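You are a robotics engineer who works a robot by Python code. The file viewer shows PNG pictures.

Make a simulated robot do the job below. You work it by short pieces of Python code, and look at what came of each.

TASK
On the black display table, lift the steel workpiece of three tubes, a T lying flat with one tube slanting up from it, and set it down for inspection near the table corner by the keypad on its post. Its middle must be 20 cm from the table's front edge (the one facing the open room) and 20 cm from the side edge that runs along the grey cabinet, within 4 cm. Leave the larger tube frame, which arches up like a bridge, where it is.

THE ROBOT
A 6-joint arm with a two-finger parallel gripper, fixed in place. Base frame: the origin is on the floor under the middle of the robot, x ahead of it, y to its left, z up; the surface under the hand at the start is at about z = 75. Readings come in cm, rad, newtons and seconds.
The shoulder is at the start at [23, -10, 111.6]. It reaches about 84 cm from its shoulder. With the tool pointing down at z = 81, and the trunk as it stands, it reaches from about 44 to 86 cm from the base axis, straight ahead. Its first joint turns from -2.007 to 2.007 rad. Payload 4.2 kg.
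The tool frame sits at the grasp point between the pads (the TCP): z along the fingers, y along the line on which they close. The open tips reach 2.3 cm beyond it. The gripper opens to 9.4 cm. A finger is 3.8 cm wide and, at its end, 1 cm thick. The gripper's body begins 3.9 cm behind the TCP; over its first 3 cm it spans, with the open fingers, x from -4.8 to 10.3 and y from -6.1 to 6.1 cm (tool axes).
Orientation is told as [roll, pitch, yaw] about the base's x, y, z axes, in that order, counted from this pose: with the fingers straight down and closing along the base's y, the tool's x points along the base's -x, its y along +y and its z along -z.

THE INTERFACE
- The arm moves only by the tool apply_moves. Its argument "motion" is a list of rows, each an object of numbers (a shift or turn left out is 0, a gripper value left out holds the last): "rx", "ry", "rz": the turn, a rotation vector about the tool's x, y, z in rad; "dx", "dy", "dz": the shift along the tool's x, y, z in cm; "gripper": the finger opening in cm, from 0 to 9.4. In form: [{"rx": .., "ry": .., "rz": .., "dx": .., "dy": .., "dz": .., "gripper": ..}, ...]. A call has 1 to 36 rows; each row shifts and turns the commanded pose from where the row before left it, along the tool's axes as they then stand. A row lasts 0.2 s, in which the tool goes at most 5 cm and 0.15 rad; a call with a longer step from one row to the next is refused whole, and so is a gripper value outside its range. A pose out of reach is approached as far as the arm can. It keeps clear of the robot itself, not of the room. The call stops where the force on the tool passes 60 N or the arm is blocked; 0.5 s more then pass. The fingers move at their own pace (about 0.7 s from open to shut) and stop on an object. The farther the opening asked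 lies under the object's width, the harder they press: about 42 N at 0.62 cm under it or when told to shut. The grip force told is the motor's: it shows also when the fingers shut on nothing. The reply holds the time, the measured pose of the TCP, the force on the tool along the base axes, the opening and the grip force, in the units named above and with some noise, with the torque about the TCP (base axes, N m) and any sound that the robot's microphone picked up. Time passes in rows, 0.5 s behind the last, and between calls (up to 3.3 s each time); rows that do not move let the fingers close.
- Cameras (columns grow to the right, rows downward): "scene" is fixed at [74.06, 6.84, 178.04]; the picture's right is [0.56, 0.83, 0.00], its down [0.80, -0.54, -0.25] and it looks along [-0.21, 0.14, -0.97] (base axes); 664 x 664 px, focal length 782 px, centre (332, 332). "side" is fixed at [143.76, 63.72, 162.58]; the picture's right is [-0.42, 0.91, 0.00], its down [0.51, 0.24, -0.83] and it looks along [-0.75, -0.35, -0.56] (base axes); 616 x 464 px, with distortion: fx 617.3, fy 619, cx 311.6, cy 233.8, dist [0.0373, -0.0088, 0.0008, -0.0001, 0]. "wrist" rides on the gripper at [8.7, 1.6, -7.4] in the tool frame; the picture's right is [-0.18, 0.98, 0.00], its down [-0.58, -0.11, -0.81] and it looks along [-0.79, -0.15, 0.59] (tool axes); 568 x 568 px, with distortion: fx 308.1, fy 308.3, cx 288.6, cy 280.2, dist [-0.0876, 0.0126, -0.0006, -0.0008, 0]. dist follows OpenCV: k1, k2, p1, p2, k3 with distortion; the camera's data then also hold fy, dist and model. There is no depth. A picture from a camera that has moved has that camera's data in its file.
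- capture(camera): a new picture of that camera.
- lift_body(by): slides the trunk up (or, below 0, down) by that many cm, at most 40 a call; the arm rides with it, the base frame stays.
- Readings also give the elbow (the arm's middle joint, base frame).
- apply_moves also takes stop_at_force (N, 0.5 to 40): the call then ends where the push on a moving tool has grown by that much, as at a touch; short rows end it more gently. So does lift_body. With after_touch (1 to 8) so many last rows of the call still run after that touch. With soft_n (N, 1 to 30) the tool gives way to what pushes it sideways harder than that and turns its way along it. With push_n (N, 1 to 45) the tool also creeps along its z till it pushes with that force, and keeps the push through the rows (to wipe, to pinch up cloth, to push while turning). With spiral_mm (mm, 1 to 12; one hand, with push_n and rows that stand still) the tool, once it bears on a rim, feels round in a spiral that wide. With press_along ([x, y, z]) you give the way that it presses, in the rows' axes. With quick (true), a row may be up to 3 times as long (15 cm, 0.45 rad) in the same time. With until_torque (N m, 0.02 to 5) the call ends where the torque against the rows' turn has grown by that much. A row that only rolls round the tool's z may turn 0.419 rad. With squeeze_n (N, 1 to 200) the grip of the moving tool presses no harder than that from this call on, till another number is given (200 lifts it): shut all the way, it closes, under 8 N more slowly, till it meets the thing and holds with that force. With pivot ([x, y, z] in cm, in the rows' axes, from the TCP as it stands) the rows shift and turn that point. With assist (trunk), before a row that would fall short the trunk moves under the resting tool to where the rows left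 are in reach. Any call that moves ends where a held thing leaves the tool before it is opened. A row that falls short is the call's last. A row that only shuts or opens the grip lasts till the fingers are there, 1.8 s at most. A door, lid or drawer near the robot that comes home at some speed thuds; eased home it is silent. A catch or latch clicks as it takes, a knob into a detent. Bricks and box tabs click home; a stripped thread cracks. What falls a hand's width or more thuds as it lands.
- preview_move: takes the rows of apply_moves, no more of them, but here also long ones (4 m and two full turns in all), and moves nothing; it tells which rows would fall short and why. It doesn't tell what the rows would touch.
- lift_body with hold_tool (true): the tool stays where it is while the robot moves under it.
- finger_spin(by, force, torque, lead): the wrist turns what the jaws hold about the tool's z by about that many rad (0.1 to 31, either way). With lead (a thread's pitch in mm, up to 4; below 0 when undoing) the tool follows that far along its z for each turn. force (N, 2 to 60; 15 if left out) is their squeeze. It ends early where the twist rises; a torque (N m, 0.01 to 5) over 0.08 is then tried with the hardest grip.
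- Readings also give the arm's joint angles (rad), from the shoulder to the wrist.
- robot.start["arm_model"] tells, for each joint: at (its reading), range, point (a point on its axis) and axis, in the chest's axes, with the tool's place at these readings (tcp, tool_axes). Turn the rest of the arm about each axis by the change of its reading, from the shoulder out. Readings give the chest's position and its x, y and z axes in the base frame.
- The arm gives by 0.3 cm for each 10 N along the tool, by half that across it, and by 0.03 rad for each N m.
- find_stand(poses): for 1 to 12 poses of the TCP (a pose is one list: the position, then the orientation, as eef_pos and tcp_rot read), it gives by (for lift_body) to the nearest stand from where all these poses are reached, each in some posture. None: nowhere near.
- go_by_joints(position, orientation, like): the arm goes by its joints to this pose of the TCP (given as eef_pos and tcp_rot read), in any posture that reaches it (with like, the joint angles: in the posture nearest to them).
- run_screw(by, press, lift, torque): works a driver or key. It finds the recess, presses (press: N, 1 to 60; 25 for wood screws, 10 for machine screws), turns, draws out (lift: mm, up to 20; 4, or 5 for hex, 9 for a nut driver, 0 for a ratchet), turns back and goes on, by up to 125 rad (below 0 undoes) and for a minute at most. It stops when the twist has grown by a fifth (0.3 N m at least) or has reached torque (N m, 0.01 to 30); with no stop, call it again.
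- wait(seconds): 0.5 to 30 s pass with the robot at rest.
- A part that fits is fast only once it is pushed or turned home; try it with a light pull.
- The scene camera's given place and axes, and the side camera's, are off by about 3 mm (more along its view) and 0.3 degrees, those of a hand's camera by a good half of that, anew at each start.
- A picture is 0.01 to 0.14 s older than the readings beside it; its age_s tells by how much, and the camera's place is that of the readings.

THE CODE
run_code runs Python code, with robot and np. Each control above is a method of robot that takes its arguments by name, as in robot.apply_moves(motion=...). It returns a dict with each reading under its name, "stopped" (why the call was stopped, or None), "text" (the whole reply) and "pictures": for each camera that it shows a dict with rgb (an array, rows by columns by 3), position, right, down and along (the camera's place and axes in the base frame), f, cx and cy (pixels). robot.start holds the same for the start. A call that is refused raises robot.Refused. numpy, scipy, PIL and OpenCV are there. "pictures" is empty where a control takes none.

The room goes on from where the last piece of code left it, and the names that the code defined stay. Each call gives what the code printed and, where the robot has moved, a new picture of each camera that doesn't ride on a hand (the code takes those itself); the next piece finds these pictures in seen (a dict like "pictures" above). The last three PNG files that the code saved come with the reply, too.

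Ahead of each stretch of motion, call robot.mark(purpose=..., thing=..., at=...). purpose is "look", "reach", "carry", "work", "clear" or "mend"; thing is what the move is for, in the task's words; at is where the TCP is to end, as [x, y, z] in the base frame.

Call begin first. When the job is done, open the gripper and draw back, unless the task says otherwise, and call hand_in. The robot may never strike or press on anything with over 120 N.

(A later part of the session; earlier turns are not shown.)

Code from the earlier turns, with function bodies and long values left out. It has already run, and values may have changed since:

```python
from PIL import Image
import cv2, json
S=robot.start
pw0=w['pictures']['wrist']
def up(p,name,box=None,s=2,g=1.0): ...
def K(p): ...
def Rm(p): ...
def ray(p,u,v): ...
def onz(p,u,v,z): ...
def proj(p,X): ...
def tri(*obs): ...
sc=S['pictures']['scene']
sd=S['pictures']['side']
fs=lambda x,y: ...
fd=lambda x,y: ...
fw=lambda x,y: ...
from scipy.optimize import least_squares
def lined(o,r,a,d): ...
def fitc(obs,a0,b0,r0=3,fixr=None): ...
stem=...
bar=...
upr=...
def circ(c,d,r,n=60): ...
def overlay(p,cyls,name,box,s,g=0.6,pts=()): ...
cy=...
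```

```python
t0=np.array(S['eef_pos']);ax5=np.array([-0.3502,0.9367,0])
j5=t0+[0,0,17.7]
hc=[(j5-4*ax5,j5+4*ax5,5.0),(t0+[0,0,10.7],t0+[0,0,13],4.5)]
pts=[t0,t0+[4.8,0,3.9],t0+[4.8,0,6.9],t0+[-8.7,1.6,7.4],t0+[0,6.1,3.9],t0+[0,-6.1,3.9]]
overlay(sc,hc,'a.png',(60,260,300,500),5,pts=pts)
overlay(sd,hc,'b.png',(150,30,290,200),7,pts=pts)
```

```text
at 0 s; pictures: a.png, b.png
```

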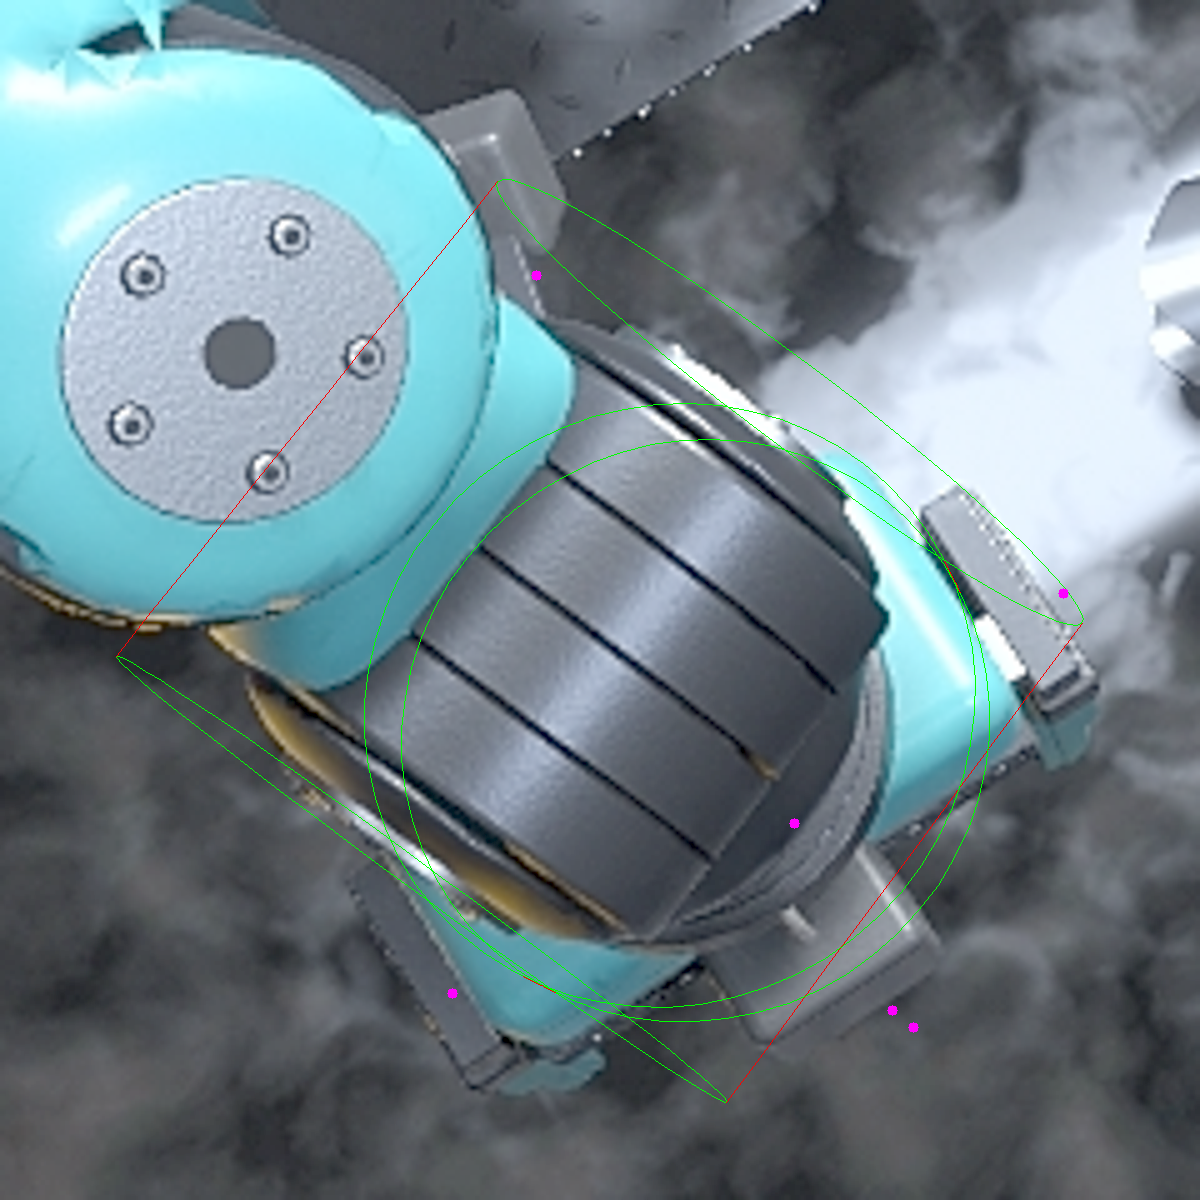

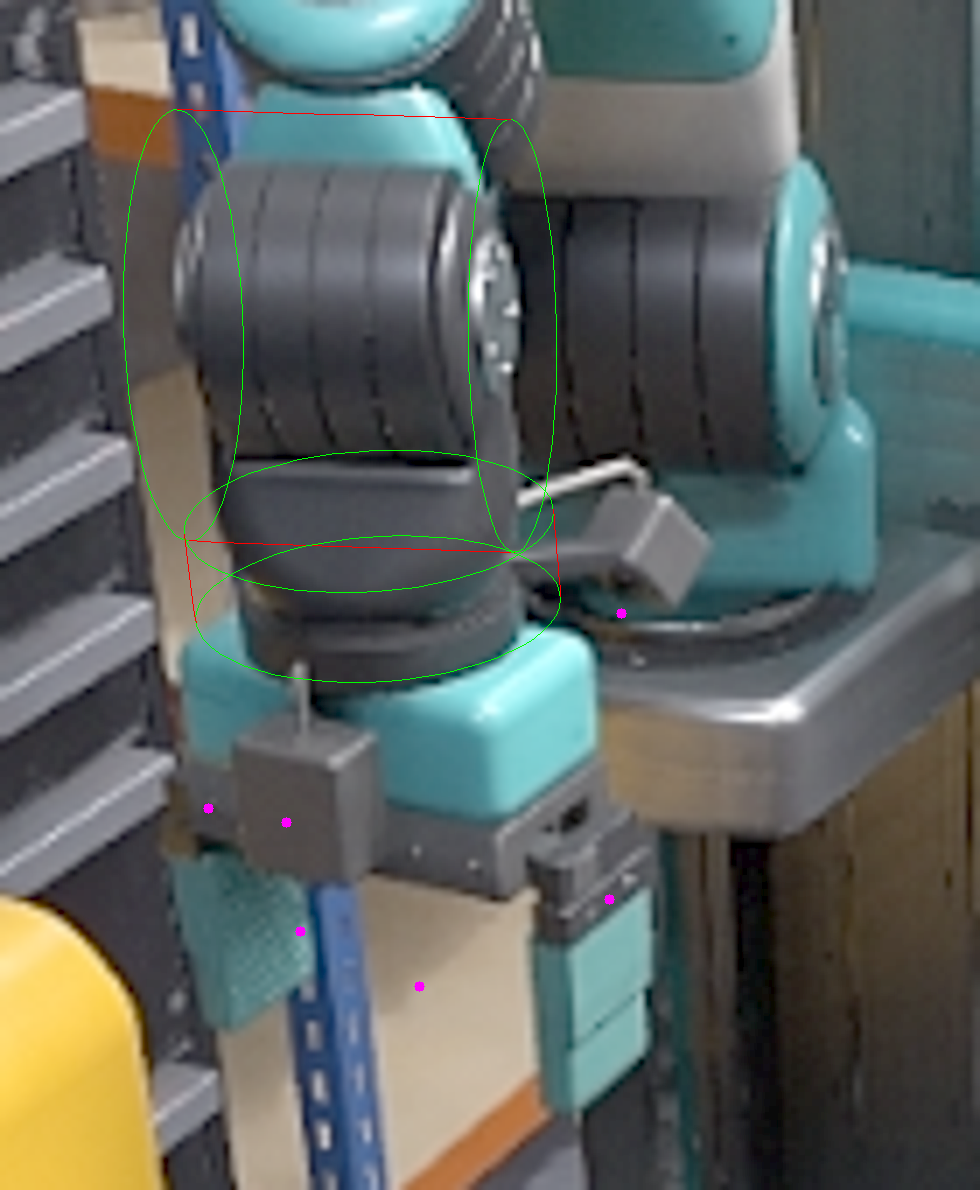

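```python
from scipy.spatial.transform import Rotation as Ro, Slerp
R0=np.diag([-1.,1,-1])
def RR(rpy): return Ro.from_euler('xyz',rpy).as_matrix()@R0
def bez(P,t):
    P=[np.array(p,float) for p in P]
    while len(P)>1: P=[(1-t)*a+t*b for a,b in zip(P[:-1],P[1:])]
    return P[0]
def rows(st,ctrl,rpy,n,grip=None):
    p=np.array(st['eef_pos'],float);R=RR(st['tcp_rot'])
    C=np.array([bez([p]+list(ctrl),t) for t in np.linspace(0,1,400)])
    L=np.r_[0,np.cumsum(np.linalg.norm(np.diff(C,axis=0),axis=1))];L/=L[-1]
    sl=Slerp([0,1],Ro.from_matrix([R,RR(rpy)]));out=[]
    for i in range(1,n+1):
        u=i/n;u=3*u*u-2*u**3
        q=np.array([np.interp(u,L,C[:,k]) for k in range(3)]);Rn=sl(u).as_matrix()
        d=R.T@(q-p);w=Ro.from_matrix(R.T@Rn).as_rotvec()
        r=dict(zip(['dx','dy','dz','rx','ry','rz'],map(float,np.r_[d,w])))
        if grip is not None: r['gripper']=grip
        out.append(r);p=q;R=Rn
    return out
A=np.array([51.7,28.9]);B=np.array([74.03,22.58]);e=(B-A)/np.linalg.norm(B-A);nn=np.array([-e[1],e[0]])
yaw=np.arctan2(e[1],e[0]);print(yaw,A+9.6*e)
pre=np.r_[A+8.2*e,91.0]
print(robot.find_stand(poses=[[*pre,0,0,yaw],[*(A+9.6*e),78.8,0,0,yaw],[54.5,44,78.5,0,0,yaw],[54.5,44,86,0,0,yaw]]))
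m1=rows(S,[[59.6,20,108],[pre[0],pre[1],103],pre],[0,0,yaw],13)
print(robot.preview_move(motion=m1)['text'])
```

```text
-0.27581372153949596 [60.94 26.29]
{'stopped': None, 'text': 'by: -10.0', 'by': -10.0, 'pictures': {}}
every row is in reach
at 0 s; pictures: scene, side
```

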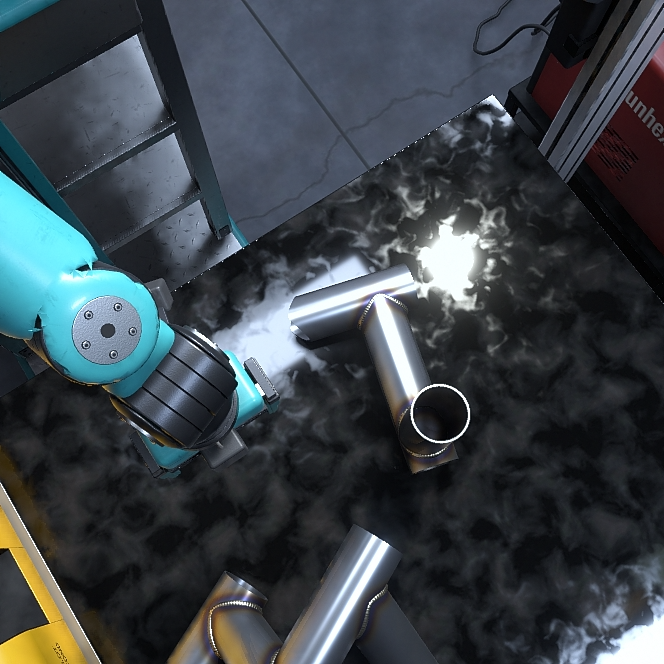

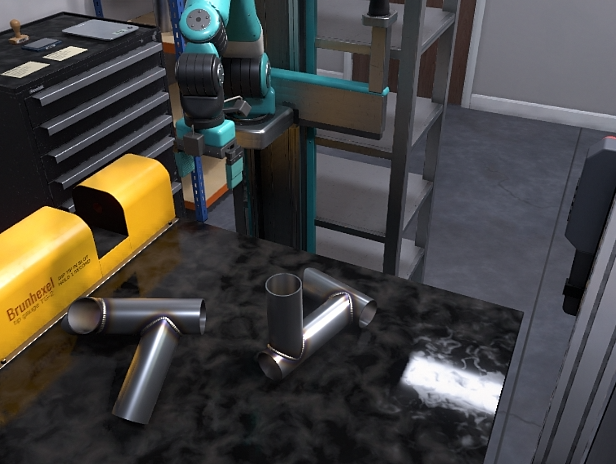

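```python
for P in ([54.5,43,78.5],[54.5,44,78.5],[55,44.5,78],[55.5,45,78],[54.5,44,85],[53.5,43,78.5]):
    print(P,robot.find_stand(poses=[[*P,0,0,yaw]])['text'])
# shoulder plate front corner in side view
for z in (90,93,96,99): print(z,onz(sd,262,148,z),onz(sd,262,133,z))
print(proj(sd,[[23,-10,101.6],[23,-10,111.6]]))
```

```text
[54.5, 43, 78.5] by: -10.0
[54.5, 44, 78.5] by: -10.0
[55, 44.5, 78] by: None
[55.5, 45, 78] by: None
[54.5, 44, 85] by: -10.0
[53.5, 43, 78.5] by: -10.0
90 [ 16.14 -10.19  90.  ] [  8.07 -14.62  90.  ]
93 [21.42 -7.13 93.  ] [ 13.68 -11.38  93.  ]
96 [26.69 -4.08 96.  ] [19.29 -8.14 96.  ]
99 [31.97 -1.02 99.  ] [24.9  -4.91 99.  ]
[[246.86 116.28]
 [244.29  76.21]]
at 0 s; pictures: scene, side
```

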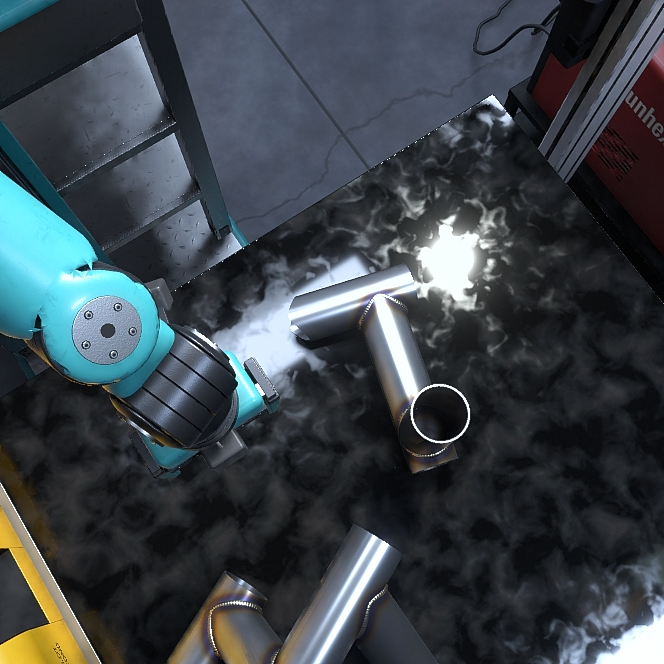

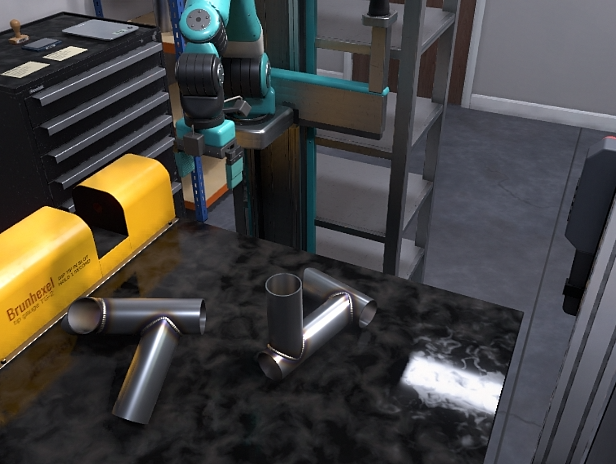

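```python
pre=np.r_[A+8.0*e,88.0]
robot.mark(purpose='reach',thing='steel workpiece of three tubes',at=[float(v) for v in pre])
r=robot.lift_body(by=-11);print(r['text'])
assert not r['stopped']
m1=rows(r,[[57.5,18,97],[57.5,27.2,96],pre],[0,0,yaw],12)
pv=robot.preview_move(motion=m1)['text'];print(pv)
if 'every row' in pv:
    r=robot.apply_moves(motion=m1);print(r['text'])
    pw1=robot.capture(camera='wrist')['pictures']['wrist']
    cy[1]=((52.97,33.97,78.69),(48.6,17.8,79),3.0)
    overlay(pw1,[cy[0],cy[2]],'a.png',(0,0,568,568),2,0.7)
```

```text
clock: 1.9
eef_pos: [60.23, 3.96, 97.16]
tcp_rot: [0.001, -0.001, 0.0]
force: [-0.2, -0.8, 0.6]
ft_torque: [0.04, 0.03, 0.0]
gripper_width: 9.39
gripper_force: 0.1
joint angles: [-0.358, 0.311, 0.0, 1.99, 0.0, 0.841, 0.358]
elbow: [36.2, -5.21, 132.77]
trunk travel left (down, up): [-60.1, 38.9]
chest position: [23.09, 0.03, 100.62]
chest axes: [[1.0, 0.0, -0.0001], [0.0, 1.0, 0.0], [0.0001, 0.0, 1.0]]
every row is in reach
clock: 4.7
eef_pos: [59.42, 26.88, 87.95]
tcp_rot: [-0.004, -0.001, -0.277]
force: [-0.1, -0.6, 1.3]
ft_torque: [-0.02, -0.02, -0.01]
gripper_width: 9.39
gripper_force: 0.0
joint angles: [-0.792, 0.749, 0.0, 1.56, 0.002, 0.836, 1.066]
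elbow: [41.91, 8.93, 123.63]
joints allow a turn about the tool's z of: [1.92, -4.014]
trunk travel left (down, up): [-60.1, 38.9]
chest position: [23.08, 0.03, 100.62]
chest axes: [[1.0, 0.0, 0.0], [0.0, 1.0, 0.0], [0.0, 0.0, 1.0]]
at 5 s; pictures: scene, side, a.png
```

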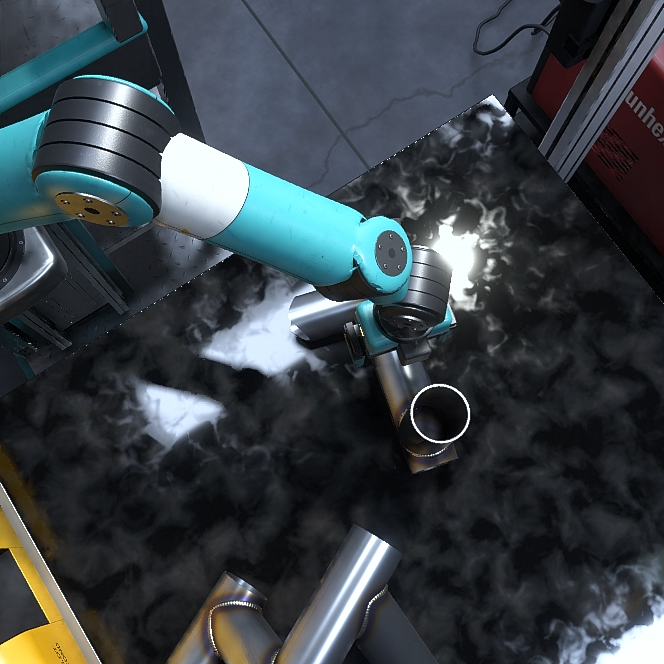

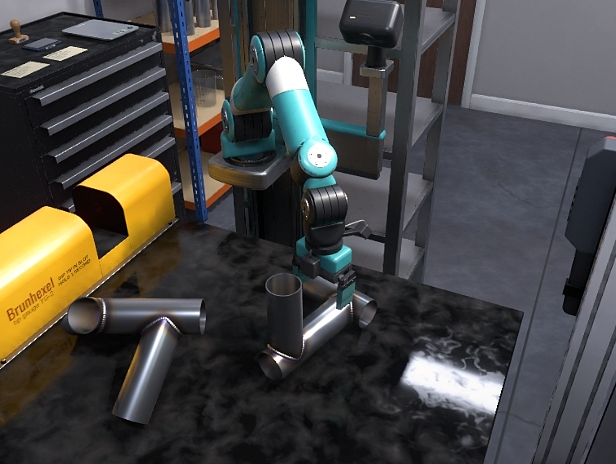

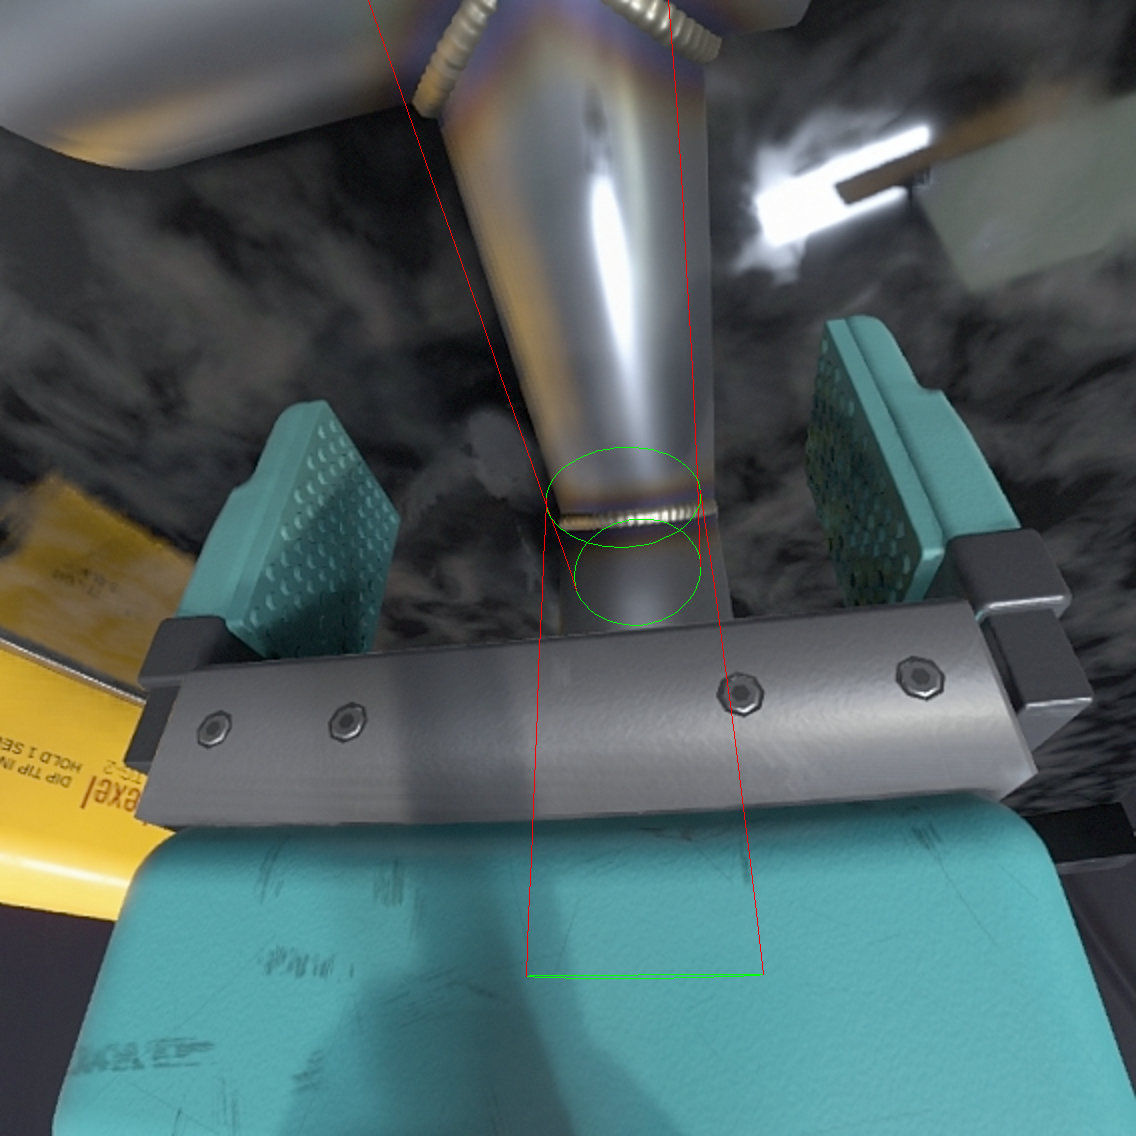

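```python
h=lambda x,y:(x/2-0.25,y/2-0.25)
obs=[(pw1,h(*q)) for q in [(441,125),(480,250),(525,400),(557,505),(705,70),(710,200),(714,350),(716,495)]]+[(pw0,fw(*q)) for q in [(440,5),(330,260),(165,625),(810,15),(700,205),(590,390)]]
x,fun=fitc(obs,(*A,78.5),(*B,78.5));print(x,fun)
print('lateral',(x[:2]-A)@nn,(x[3:5]-A)@nn)
tcp=np.array(r['eef_pos']);Rt=RR(r['tcp_rot'])
for q in [(326,402),(400,520),(826,322),(806,460)]:
    o,d=ray(pw1,*h(*q));o=Rt.T@(o-tcp);d=Rt.T@d;print('tip',o+d*(2.3-o[2])/d[2])
print('weld near',tri((pw1,*h(640,520)),(pw0,*fw(500,408))))
X=tri((pw1,*h(640,520)),(pw0,*fw(500,408)))[0];print((X[:2]-A)@e,(X[:2]-A)@nn)
up(seen['side'],'a.png',(240,200,400,400),6,0.7)
```

```text
[51.88 29.53 78.39 74.17 23.08 78.44  3.14] [-0.01 -0.02  0.01  0.03 -0.04 -0.01  0.02  0.05  0.   -0.03  0.02  0.02
  0.02 -0.05  0.   -0.  ]
lateral 0.6586441120929579 0.5178636683676027
tip [ 1.76 -4.87  2.3 ]
tip [-1.96 -4.88  2.3 ]
tip [1.82 4.74 2.3 ]
tip [-1.63  4.73  2.3 ]
weld near (array([67.21, 25.2 , 81.39]), [np.float64(0.15207873848237682), np.float64(0.15207873848236794)])
15.928230622225268 0.6641746962231571
at 5 s; pictures: a.png
```

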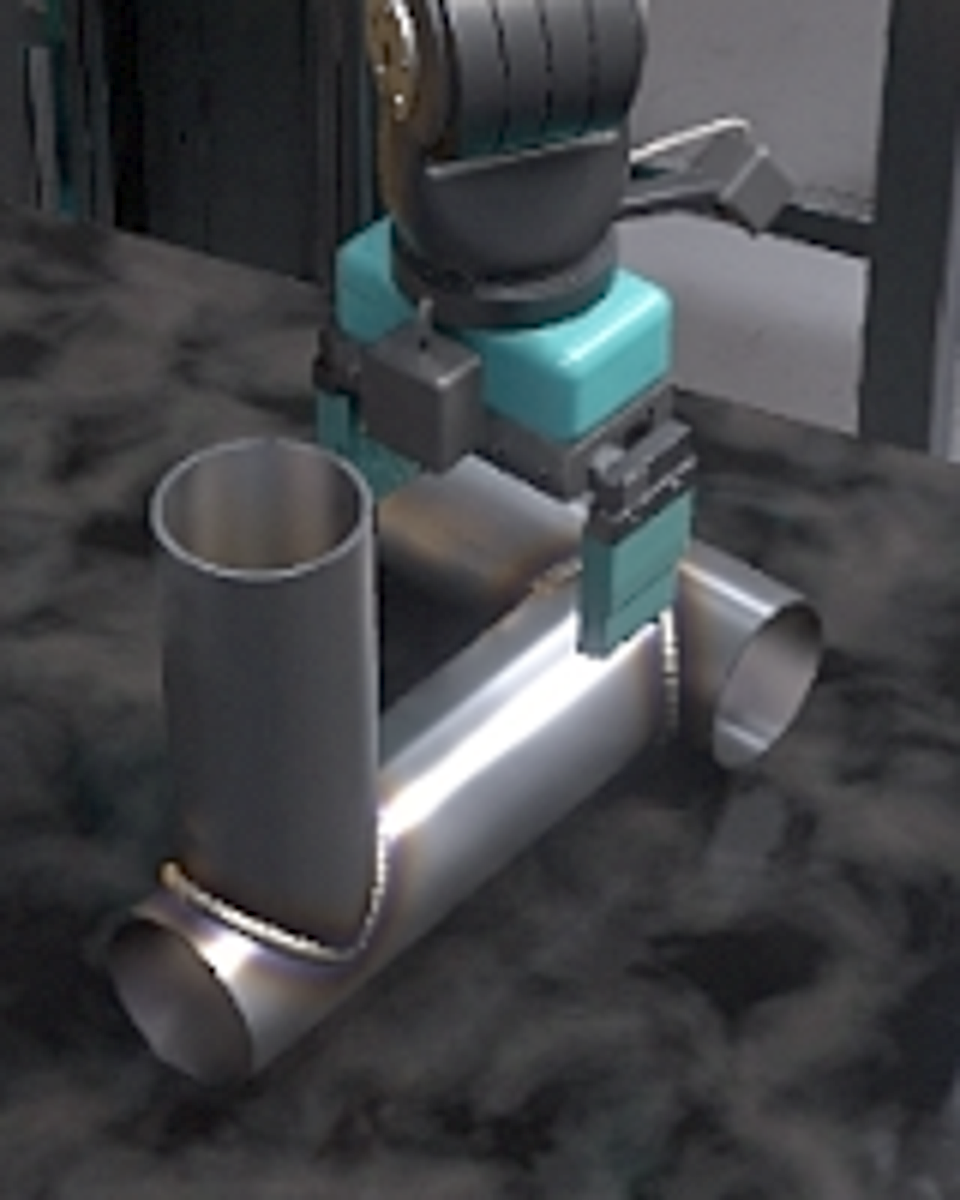

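```python
yaw=-0.280
G=np.r_[A+10.0*e+0.55*nn,78.5]
robot.mark(purpose='reach',thing='steel workpiece of three tubes',at=[float(v) for v in G])
r=robot.apply_moves(motion=rows(r,[[G[0],G[1],84],G],[0,0,yaw],8));print(r['text'])
if not r['stopped'] and np.linalg.norm(r['force'])<5:
    r=robot.apply_moves(motion=[{'gripper':0.0},{}]);print(r['text'])
pw2=robot.capture(camera='wrist')['pictures']['wrist'];up(pw2,'a.png',s=1.5,g=0.7)
```

```text
clock: 6.8
eef_pos: [61.32, 26.54, 78.62]
tcp_rot: [0.004, -0.002, -0.283]
force: [0.1, -0.5, -1.2]
ft_torque: [0.0, -0.01, -0.01]
gripper_width: 9.39
gripper_force: 0.1
joint angles: [-0.761, 0.948, 0.0, 1.51, -0.002, 0.679, 1.045]
elbow: [45.18, 10.92, 117.86]
joints allow a turn about the tool's z of: [1.92, -4.014]
trunk travel left (down, up): [-60.1, 38.9]
chest position: [23.09, 0.03, 100.62]
chest axes: [[1.0, 0.0, -0.0001], [0.0, 1.0, 0.0], [0.0001, 0.0, 1.0]]
clock: 7.8
eef_pos: [61.43, 26.74, 78.45]
tcp_rot: [0.002, -0.002, -0.283]
force: [1.5, 1.8, -0.4]
mean force: [1.15, 1.71, -0.06]
ft_torque: [0.1, -0.12, 0.03]
gripper_width: 6.23
gripper_force: 41.8
joint angles: [-0.763, 0.949, 0.0, 1.506, 0.0, 0.682, 1.044]
elbow: [45.24, 11.24, 118.11]
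joints allow a turn about the tool's z of: [1.92, -4.014]
trunk travel left (down, up): [-60.1, 38.9]
chest position: [23.09, 0.04, 100.62]
chest axes: [[1.0, 0.0001, -0.0001], [-0.0001, 1.0, -0.0001], [0.0001, 0.0001, 1.0]]
at 8 s; pictures: scene, side, a.png
```

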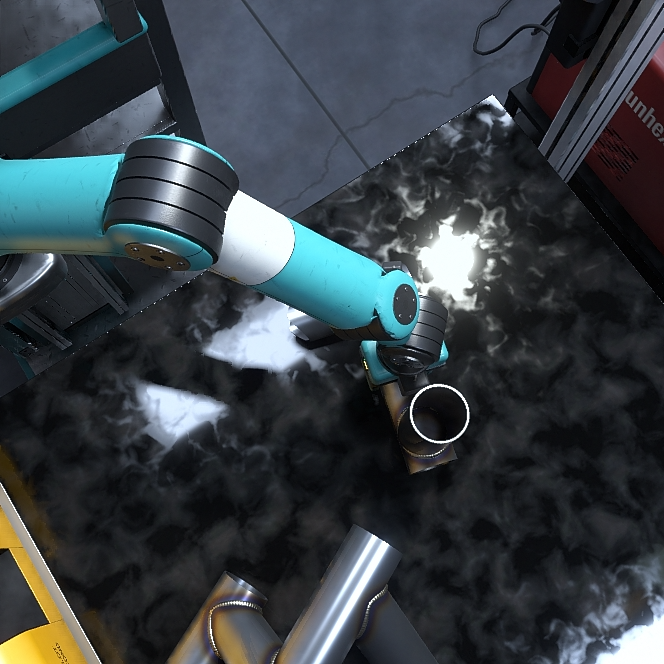

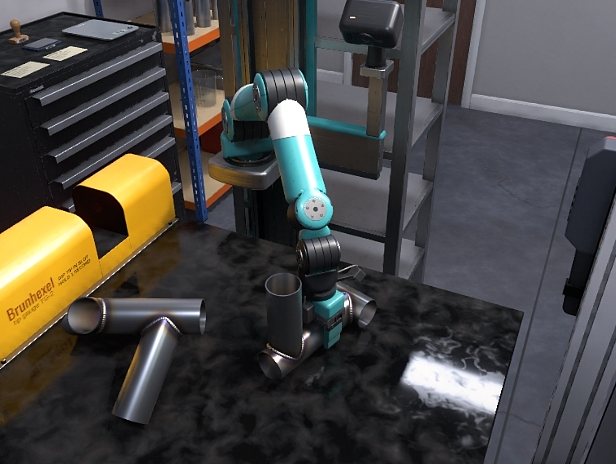

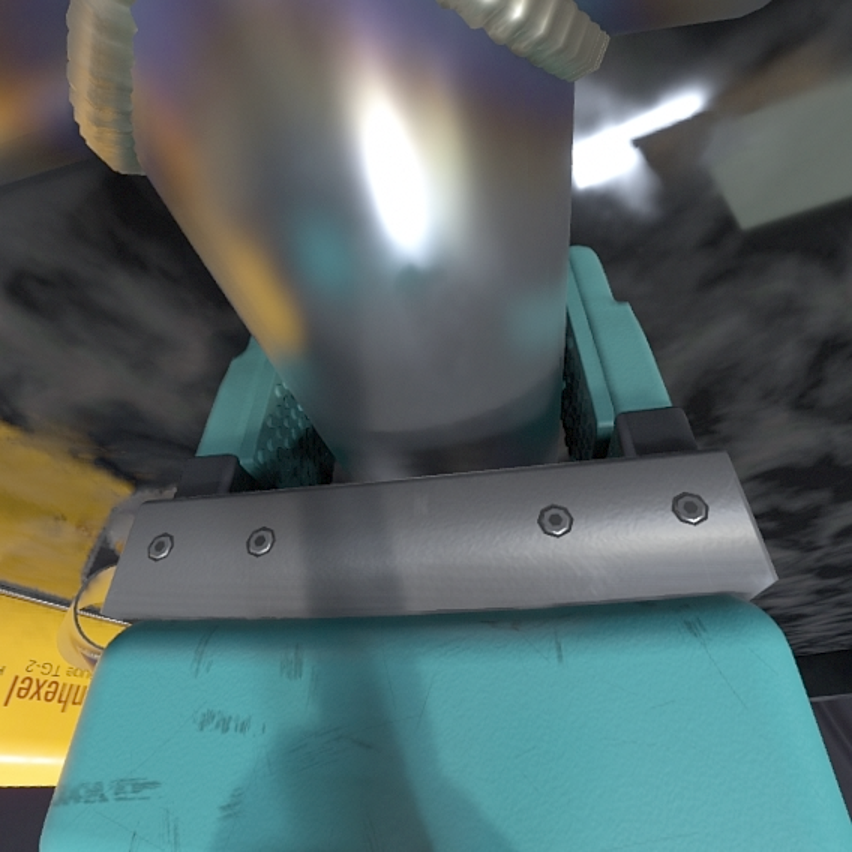

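```python
rg=r;yaw=-0.283
D=np.array([54.5,43.9,78.45])
robot.mark(purpose='carry',thing='steel workpiece of three tubes',at=[float(v) for v in D])
g=np.array(rg['eef_pos'])
r=robot.apply_moves(motion=rows(r,[g+[0,0,5],g+[-0.8,2,7.5]],[0,0,yaw],8));print(r['text'])
pw3=robot.capture(camera='wrist')['pictures']['wrist'];up(pw3,'a.png',s=1.5,g=0.7)
m3=rows(r,[[57.5,36.5,87],[D[0],D[1],86],D+[0,0,1.3]],[0,0,yaw],13)
print(robot.preview_move(motion=m3+[{'dz':2.0}])['text'])
```

```text
clock: 9.8
eef_pos: [60.71, 28.58, 85.97]
tcp_rot: [0.0, 0.005, -0.282]
force: [1.3, 0.2, -15.8]
ft_torque: [0.2, 0.09, 0.01]
gripper_width: 6.23
gripper_force: 42.3
joint angles: [-0.796, 0.833, 0.0, 1.468, -0.007, 0.843, 1.082]
elbow: [42.64, 10.31, 121.57]
joints allow a turn about the tool's z of: [1.92, -4.014]
trunk travel left (down, up): [-60.1, 38.9]
chest position: [23.12, 0.05, 100.61]
chest axes: [[1.0, 0.0, -0.0005], [0.0, 1.0, -0.0002], [0.0005, 0.0002, 1.0]]
every row is in reach
at 10 s; pictures: scene, side, a.png
```

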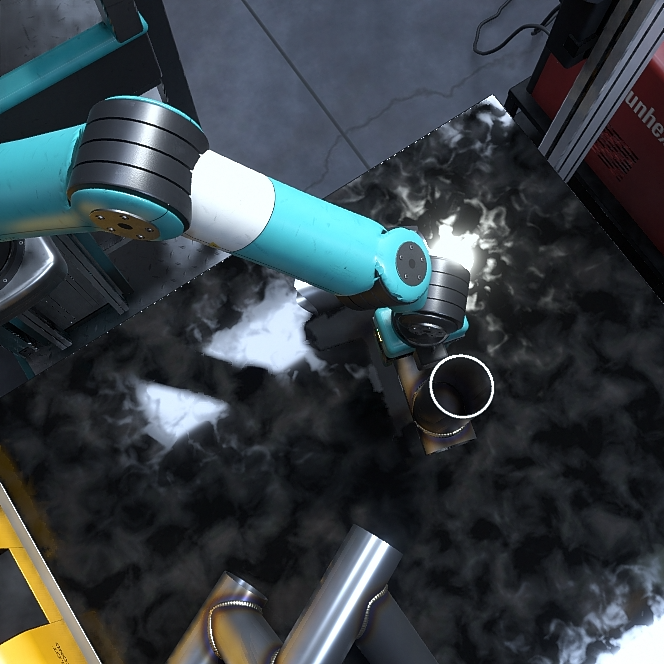

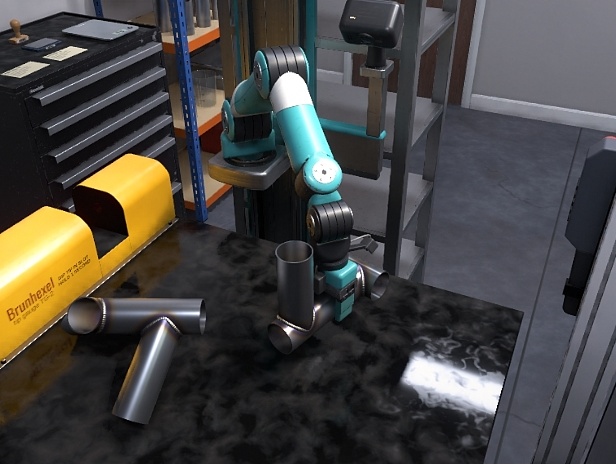

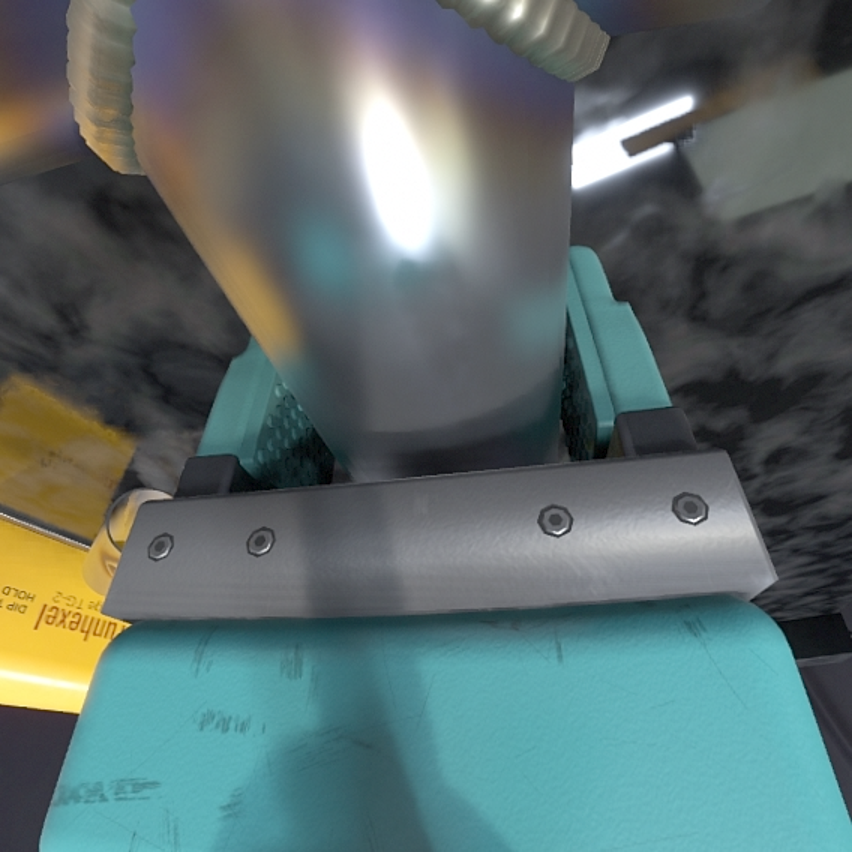

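```python
robot.mark(purpose='carry',thing='steel workpiece of three tubes',at=[float(v) for v in D])
r=robot.apply_moves(motion=m3);print(r['text'])
if not r['stopped']:
    dz=r['eef_pos'][2]-78.45+0.35
    r=robot.apply_moves(motion=[{'dz':dz/6}]*6,stop_at_force=12);print(r['text'])
```

```text
clock: 13.0
eef_pos: [54.43, 43.84, 79.77]
tcp_rot: [0.0, 0.001, -0.277]
force: [0.1, 0.0, -15.7]
ft_torque: [0.15, 0.12, -0.01]
gripper_width: 6.23
gripper_force: 42.2
joint angles: [-1.04, 1.189, 0.0, 0.92, -0.003, 1.033, 1.319]
elbow: [40.09, 19.15, 110.14]
joints allow a turn about the tool's z of: [1.571, -4.189]
trunk travel left (down, up): [-60.1, 38.9]
chest position: [23.12, 0.06, 100.61]
chest axes: [[1.0, 0.0, -0.0004], [0.0, 1.0, -0.0004], [0.0004, 0.0004, 1.0]]
clock: 14.4
eef_pos: [54.33, 43.79, 78.63]
tcp_rot: [0.002, -0.002, -0.277]
force: [-0.8, 0.0, -4.9]
ft_torque: [0.0, -0.11, 0.01]
gripper_width: 6.23
gripper_force: 42.0
joint angles: [-1.042, 1.208, 0.0, 0.92, 0.003, 1.011, 1.318]
elbow: [39.94, 19.38, 109.71]
joints allow a turn about the tool's z of: [1.571, -4.189]
trunk travel left (down, up): [-60.1, 38.9]
chest position: [23.09, 0.04, 100.64]
chest axes: [[1.0, 0.0, -0.0002], [0.0, 1.0, -0.0001], [0.0002, 0.0001, 1.0]]
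at 14 s; pictures: scene, side
```

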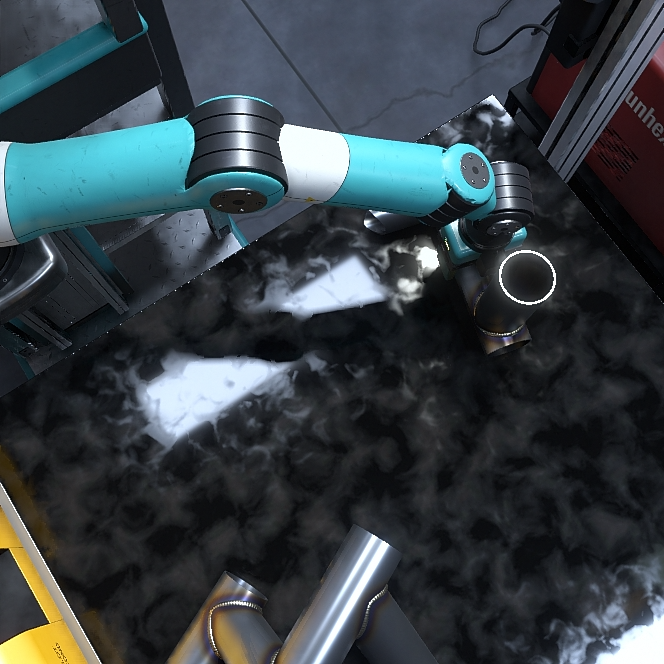

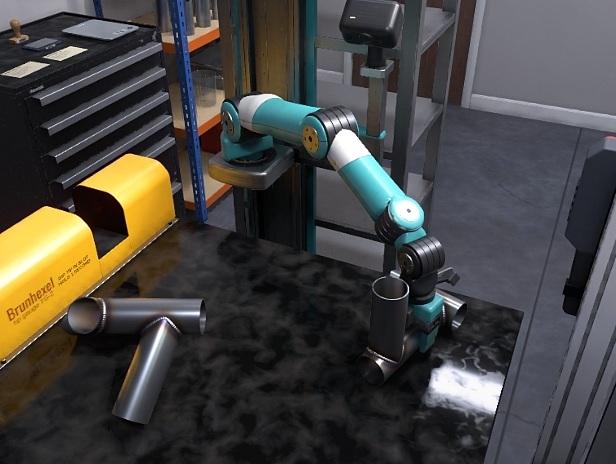

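```python
s1,s2=seen['scene'],seen['side']
rim,err=tri((s1,527.3,277.2),(s2,390,288));print(rim,err)
sh=rim-np.array([69.79,23.68,94.95]);print('shift',sh)
for nme,c in dict(com=(61.7,25.0),obb=(60.57,23.17),aabb=(60.4,26.1)).items():
    c=np.array(c)+sh[:2];print(nme,c,'from front',c[0]-34.4,'from side',62.3-c[1])
cy2=[(np.array(a)+sh,np.array(b)+sh,rr) for a,b,rr in cy]
overlay(s1,cy2,'a.png',(340,130,590,380),4)
overlay(s2,cy2,'b.png',(330,250,490,400),6)
```

```text
[62.87 40.85 94.92] [np.float64(0.0666822551464708), np.float64(0.06668225514647327)]
shift [-6.92 17.17 -0.03]
com [54.78 42.17] from front 20.380350965010578 from side 20.126620975784462
obb [53.65 40.34] from front 19.250350965010576 from side 21.95662097578446
aabb [53.48 43.27] from front 19.080350965010574 from side 19.02662097578446
at 14 s; pictures: a.png, b.png
```

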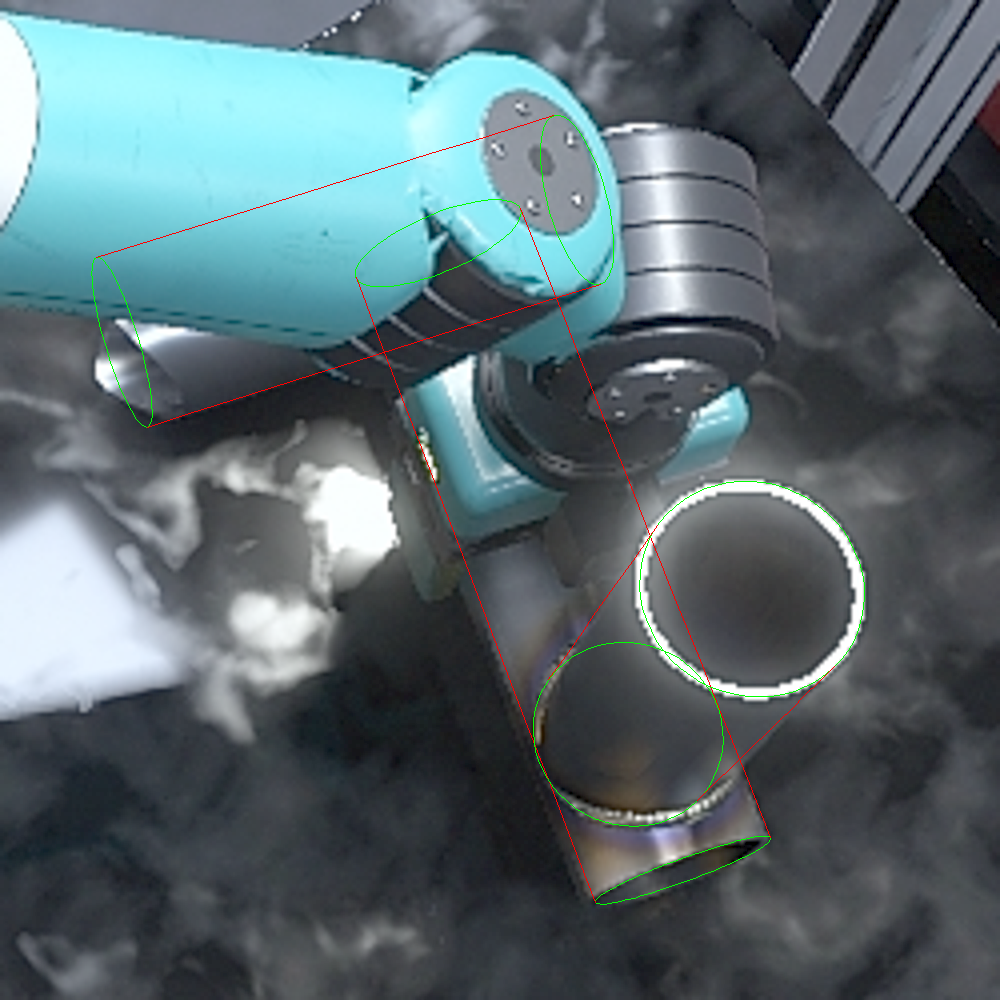

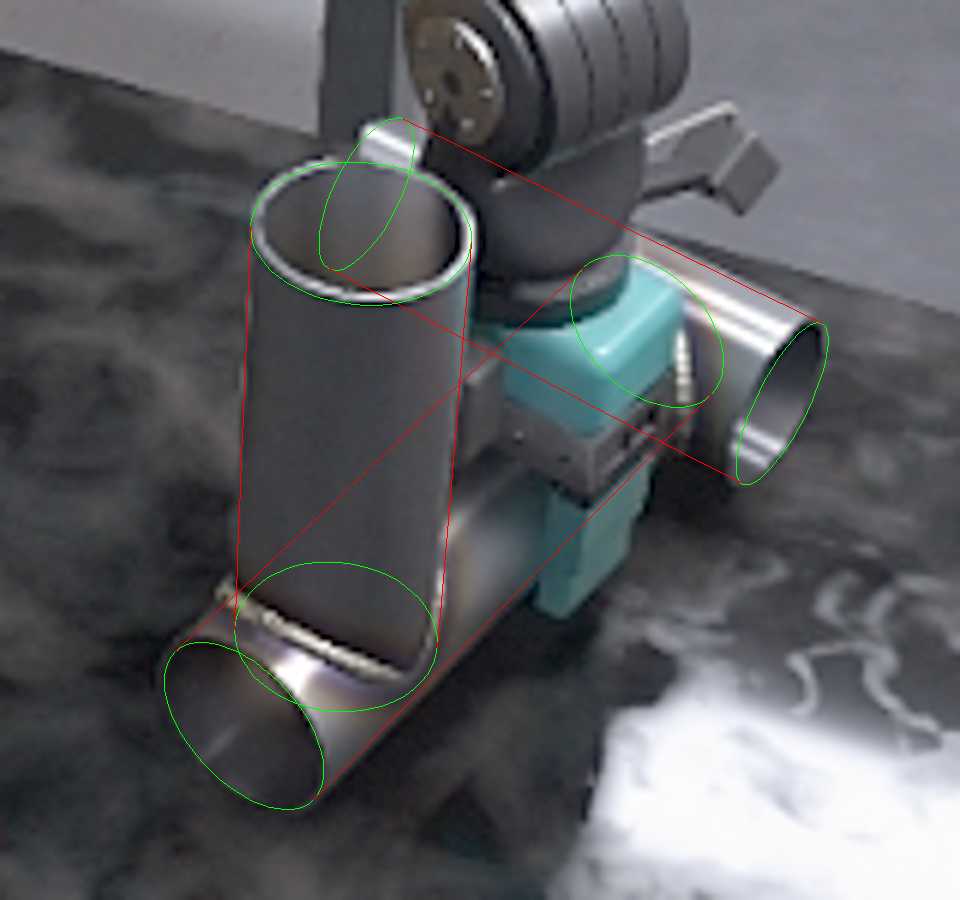

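```python
E=np.array([49.,35.,103.])
robot.mark(purpose='clear',thing='steel workpiece of three tubes',at=[float(v) for v in E])
p=np.array(r['eef_pos']);e3=np.r_[e,0]
m4=[{'gripper':9.4}]+rows(r,[p-1.5*e3+[0,0,9],p-3*e3+[0,0,16],p-4*e3+[0,-1,22],E],[0,0,-0.277],12)
pv=robot.preview_move(motion=m4)['text'];print(pv)
if 'every row' in pv:
    r=robot.apply_moves(motion=m4);print(r['text'])
    pw5=robot.capture(camera='wrist')['pictures']['wrist'];up(pw5,'a.png',s=1.5,g=0.7)
```

```text
every row is in reach
clock: 19.2
eef_pos: [48.89, 35.01, 102.55]
tcp_rot: [0.001, -0.002, -0.277]
force: [-0.3, 0.0, -0.7]
ft_torque: [0.01, -0.03, 0.01]
gripper_width: 9.4
gripper_force: 0.1
joint angles: [-1.052, 0.564, 0.0, 1.386, 0.005, 1.192, 1.325]
elbow: [33.78, 9.0, 128.59]
joints allow a turn about the tool's z of: [1.571, -4.363]
trunk travel left (down, up): [-60.1, 38.9]
chest position: [23.09, 0.04, 100.62]
chest axes: [[1.0, 0.0, -0.0001], [0.0, 1.0, -0.0001], [0.0001, 0.0001, 1.0]]
at 19 s; pictures: scene, side, a.png
```

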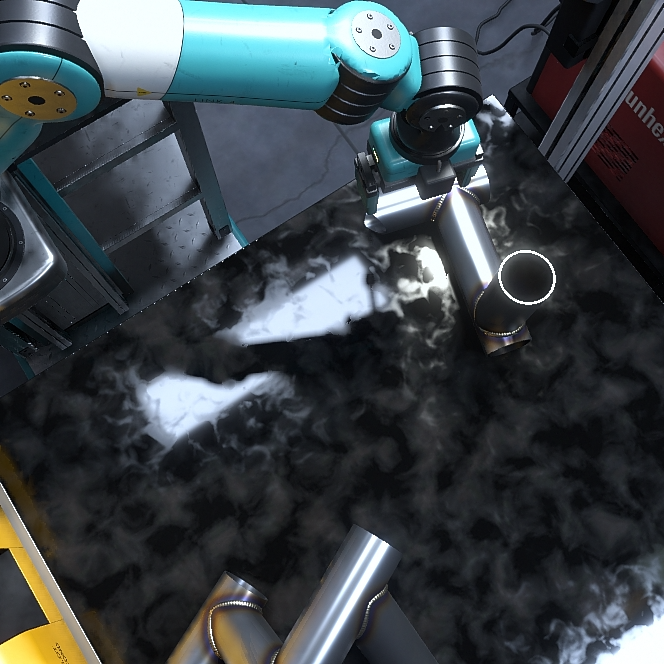

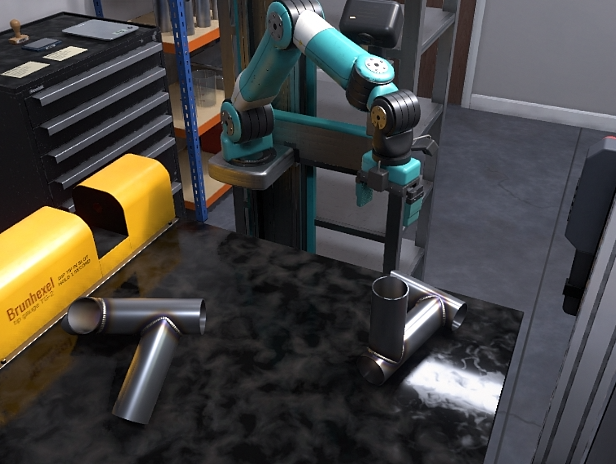

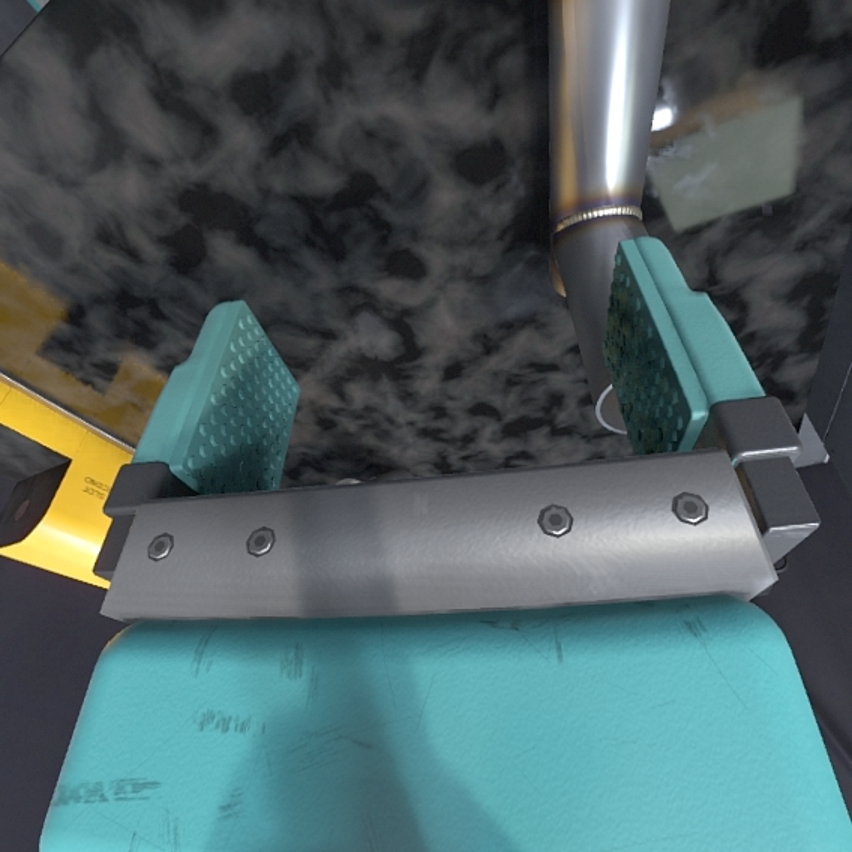

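Request:
hand_in()

```text
Handed in.
```

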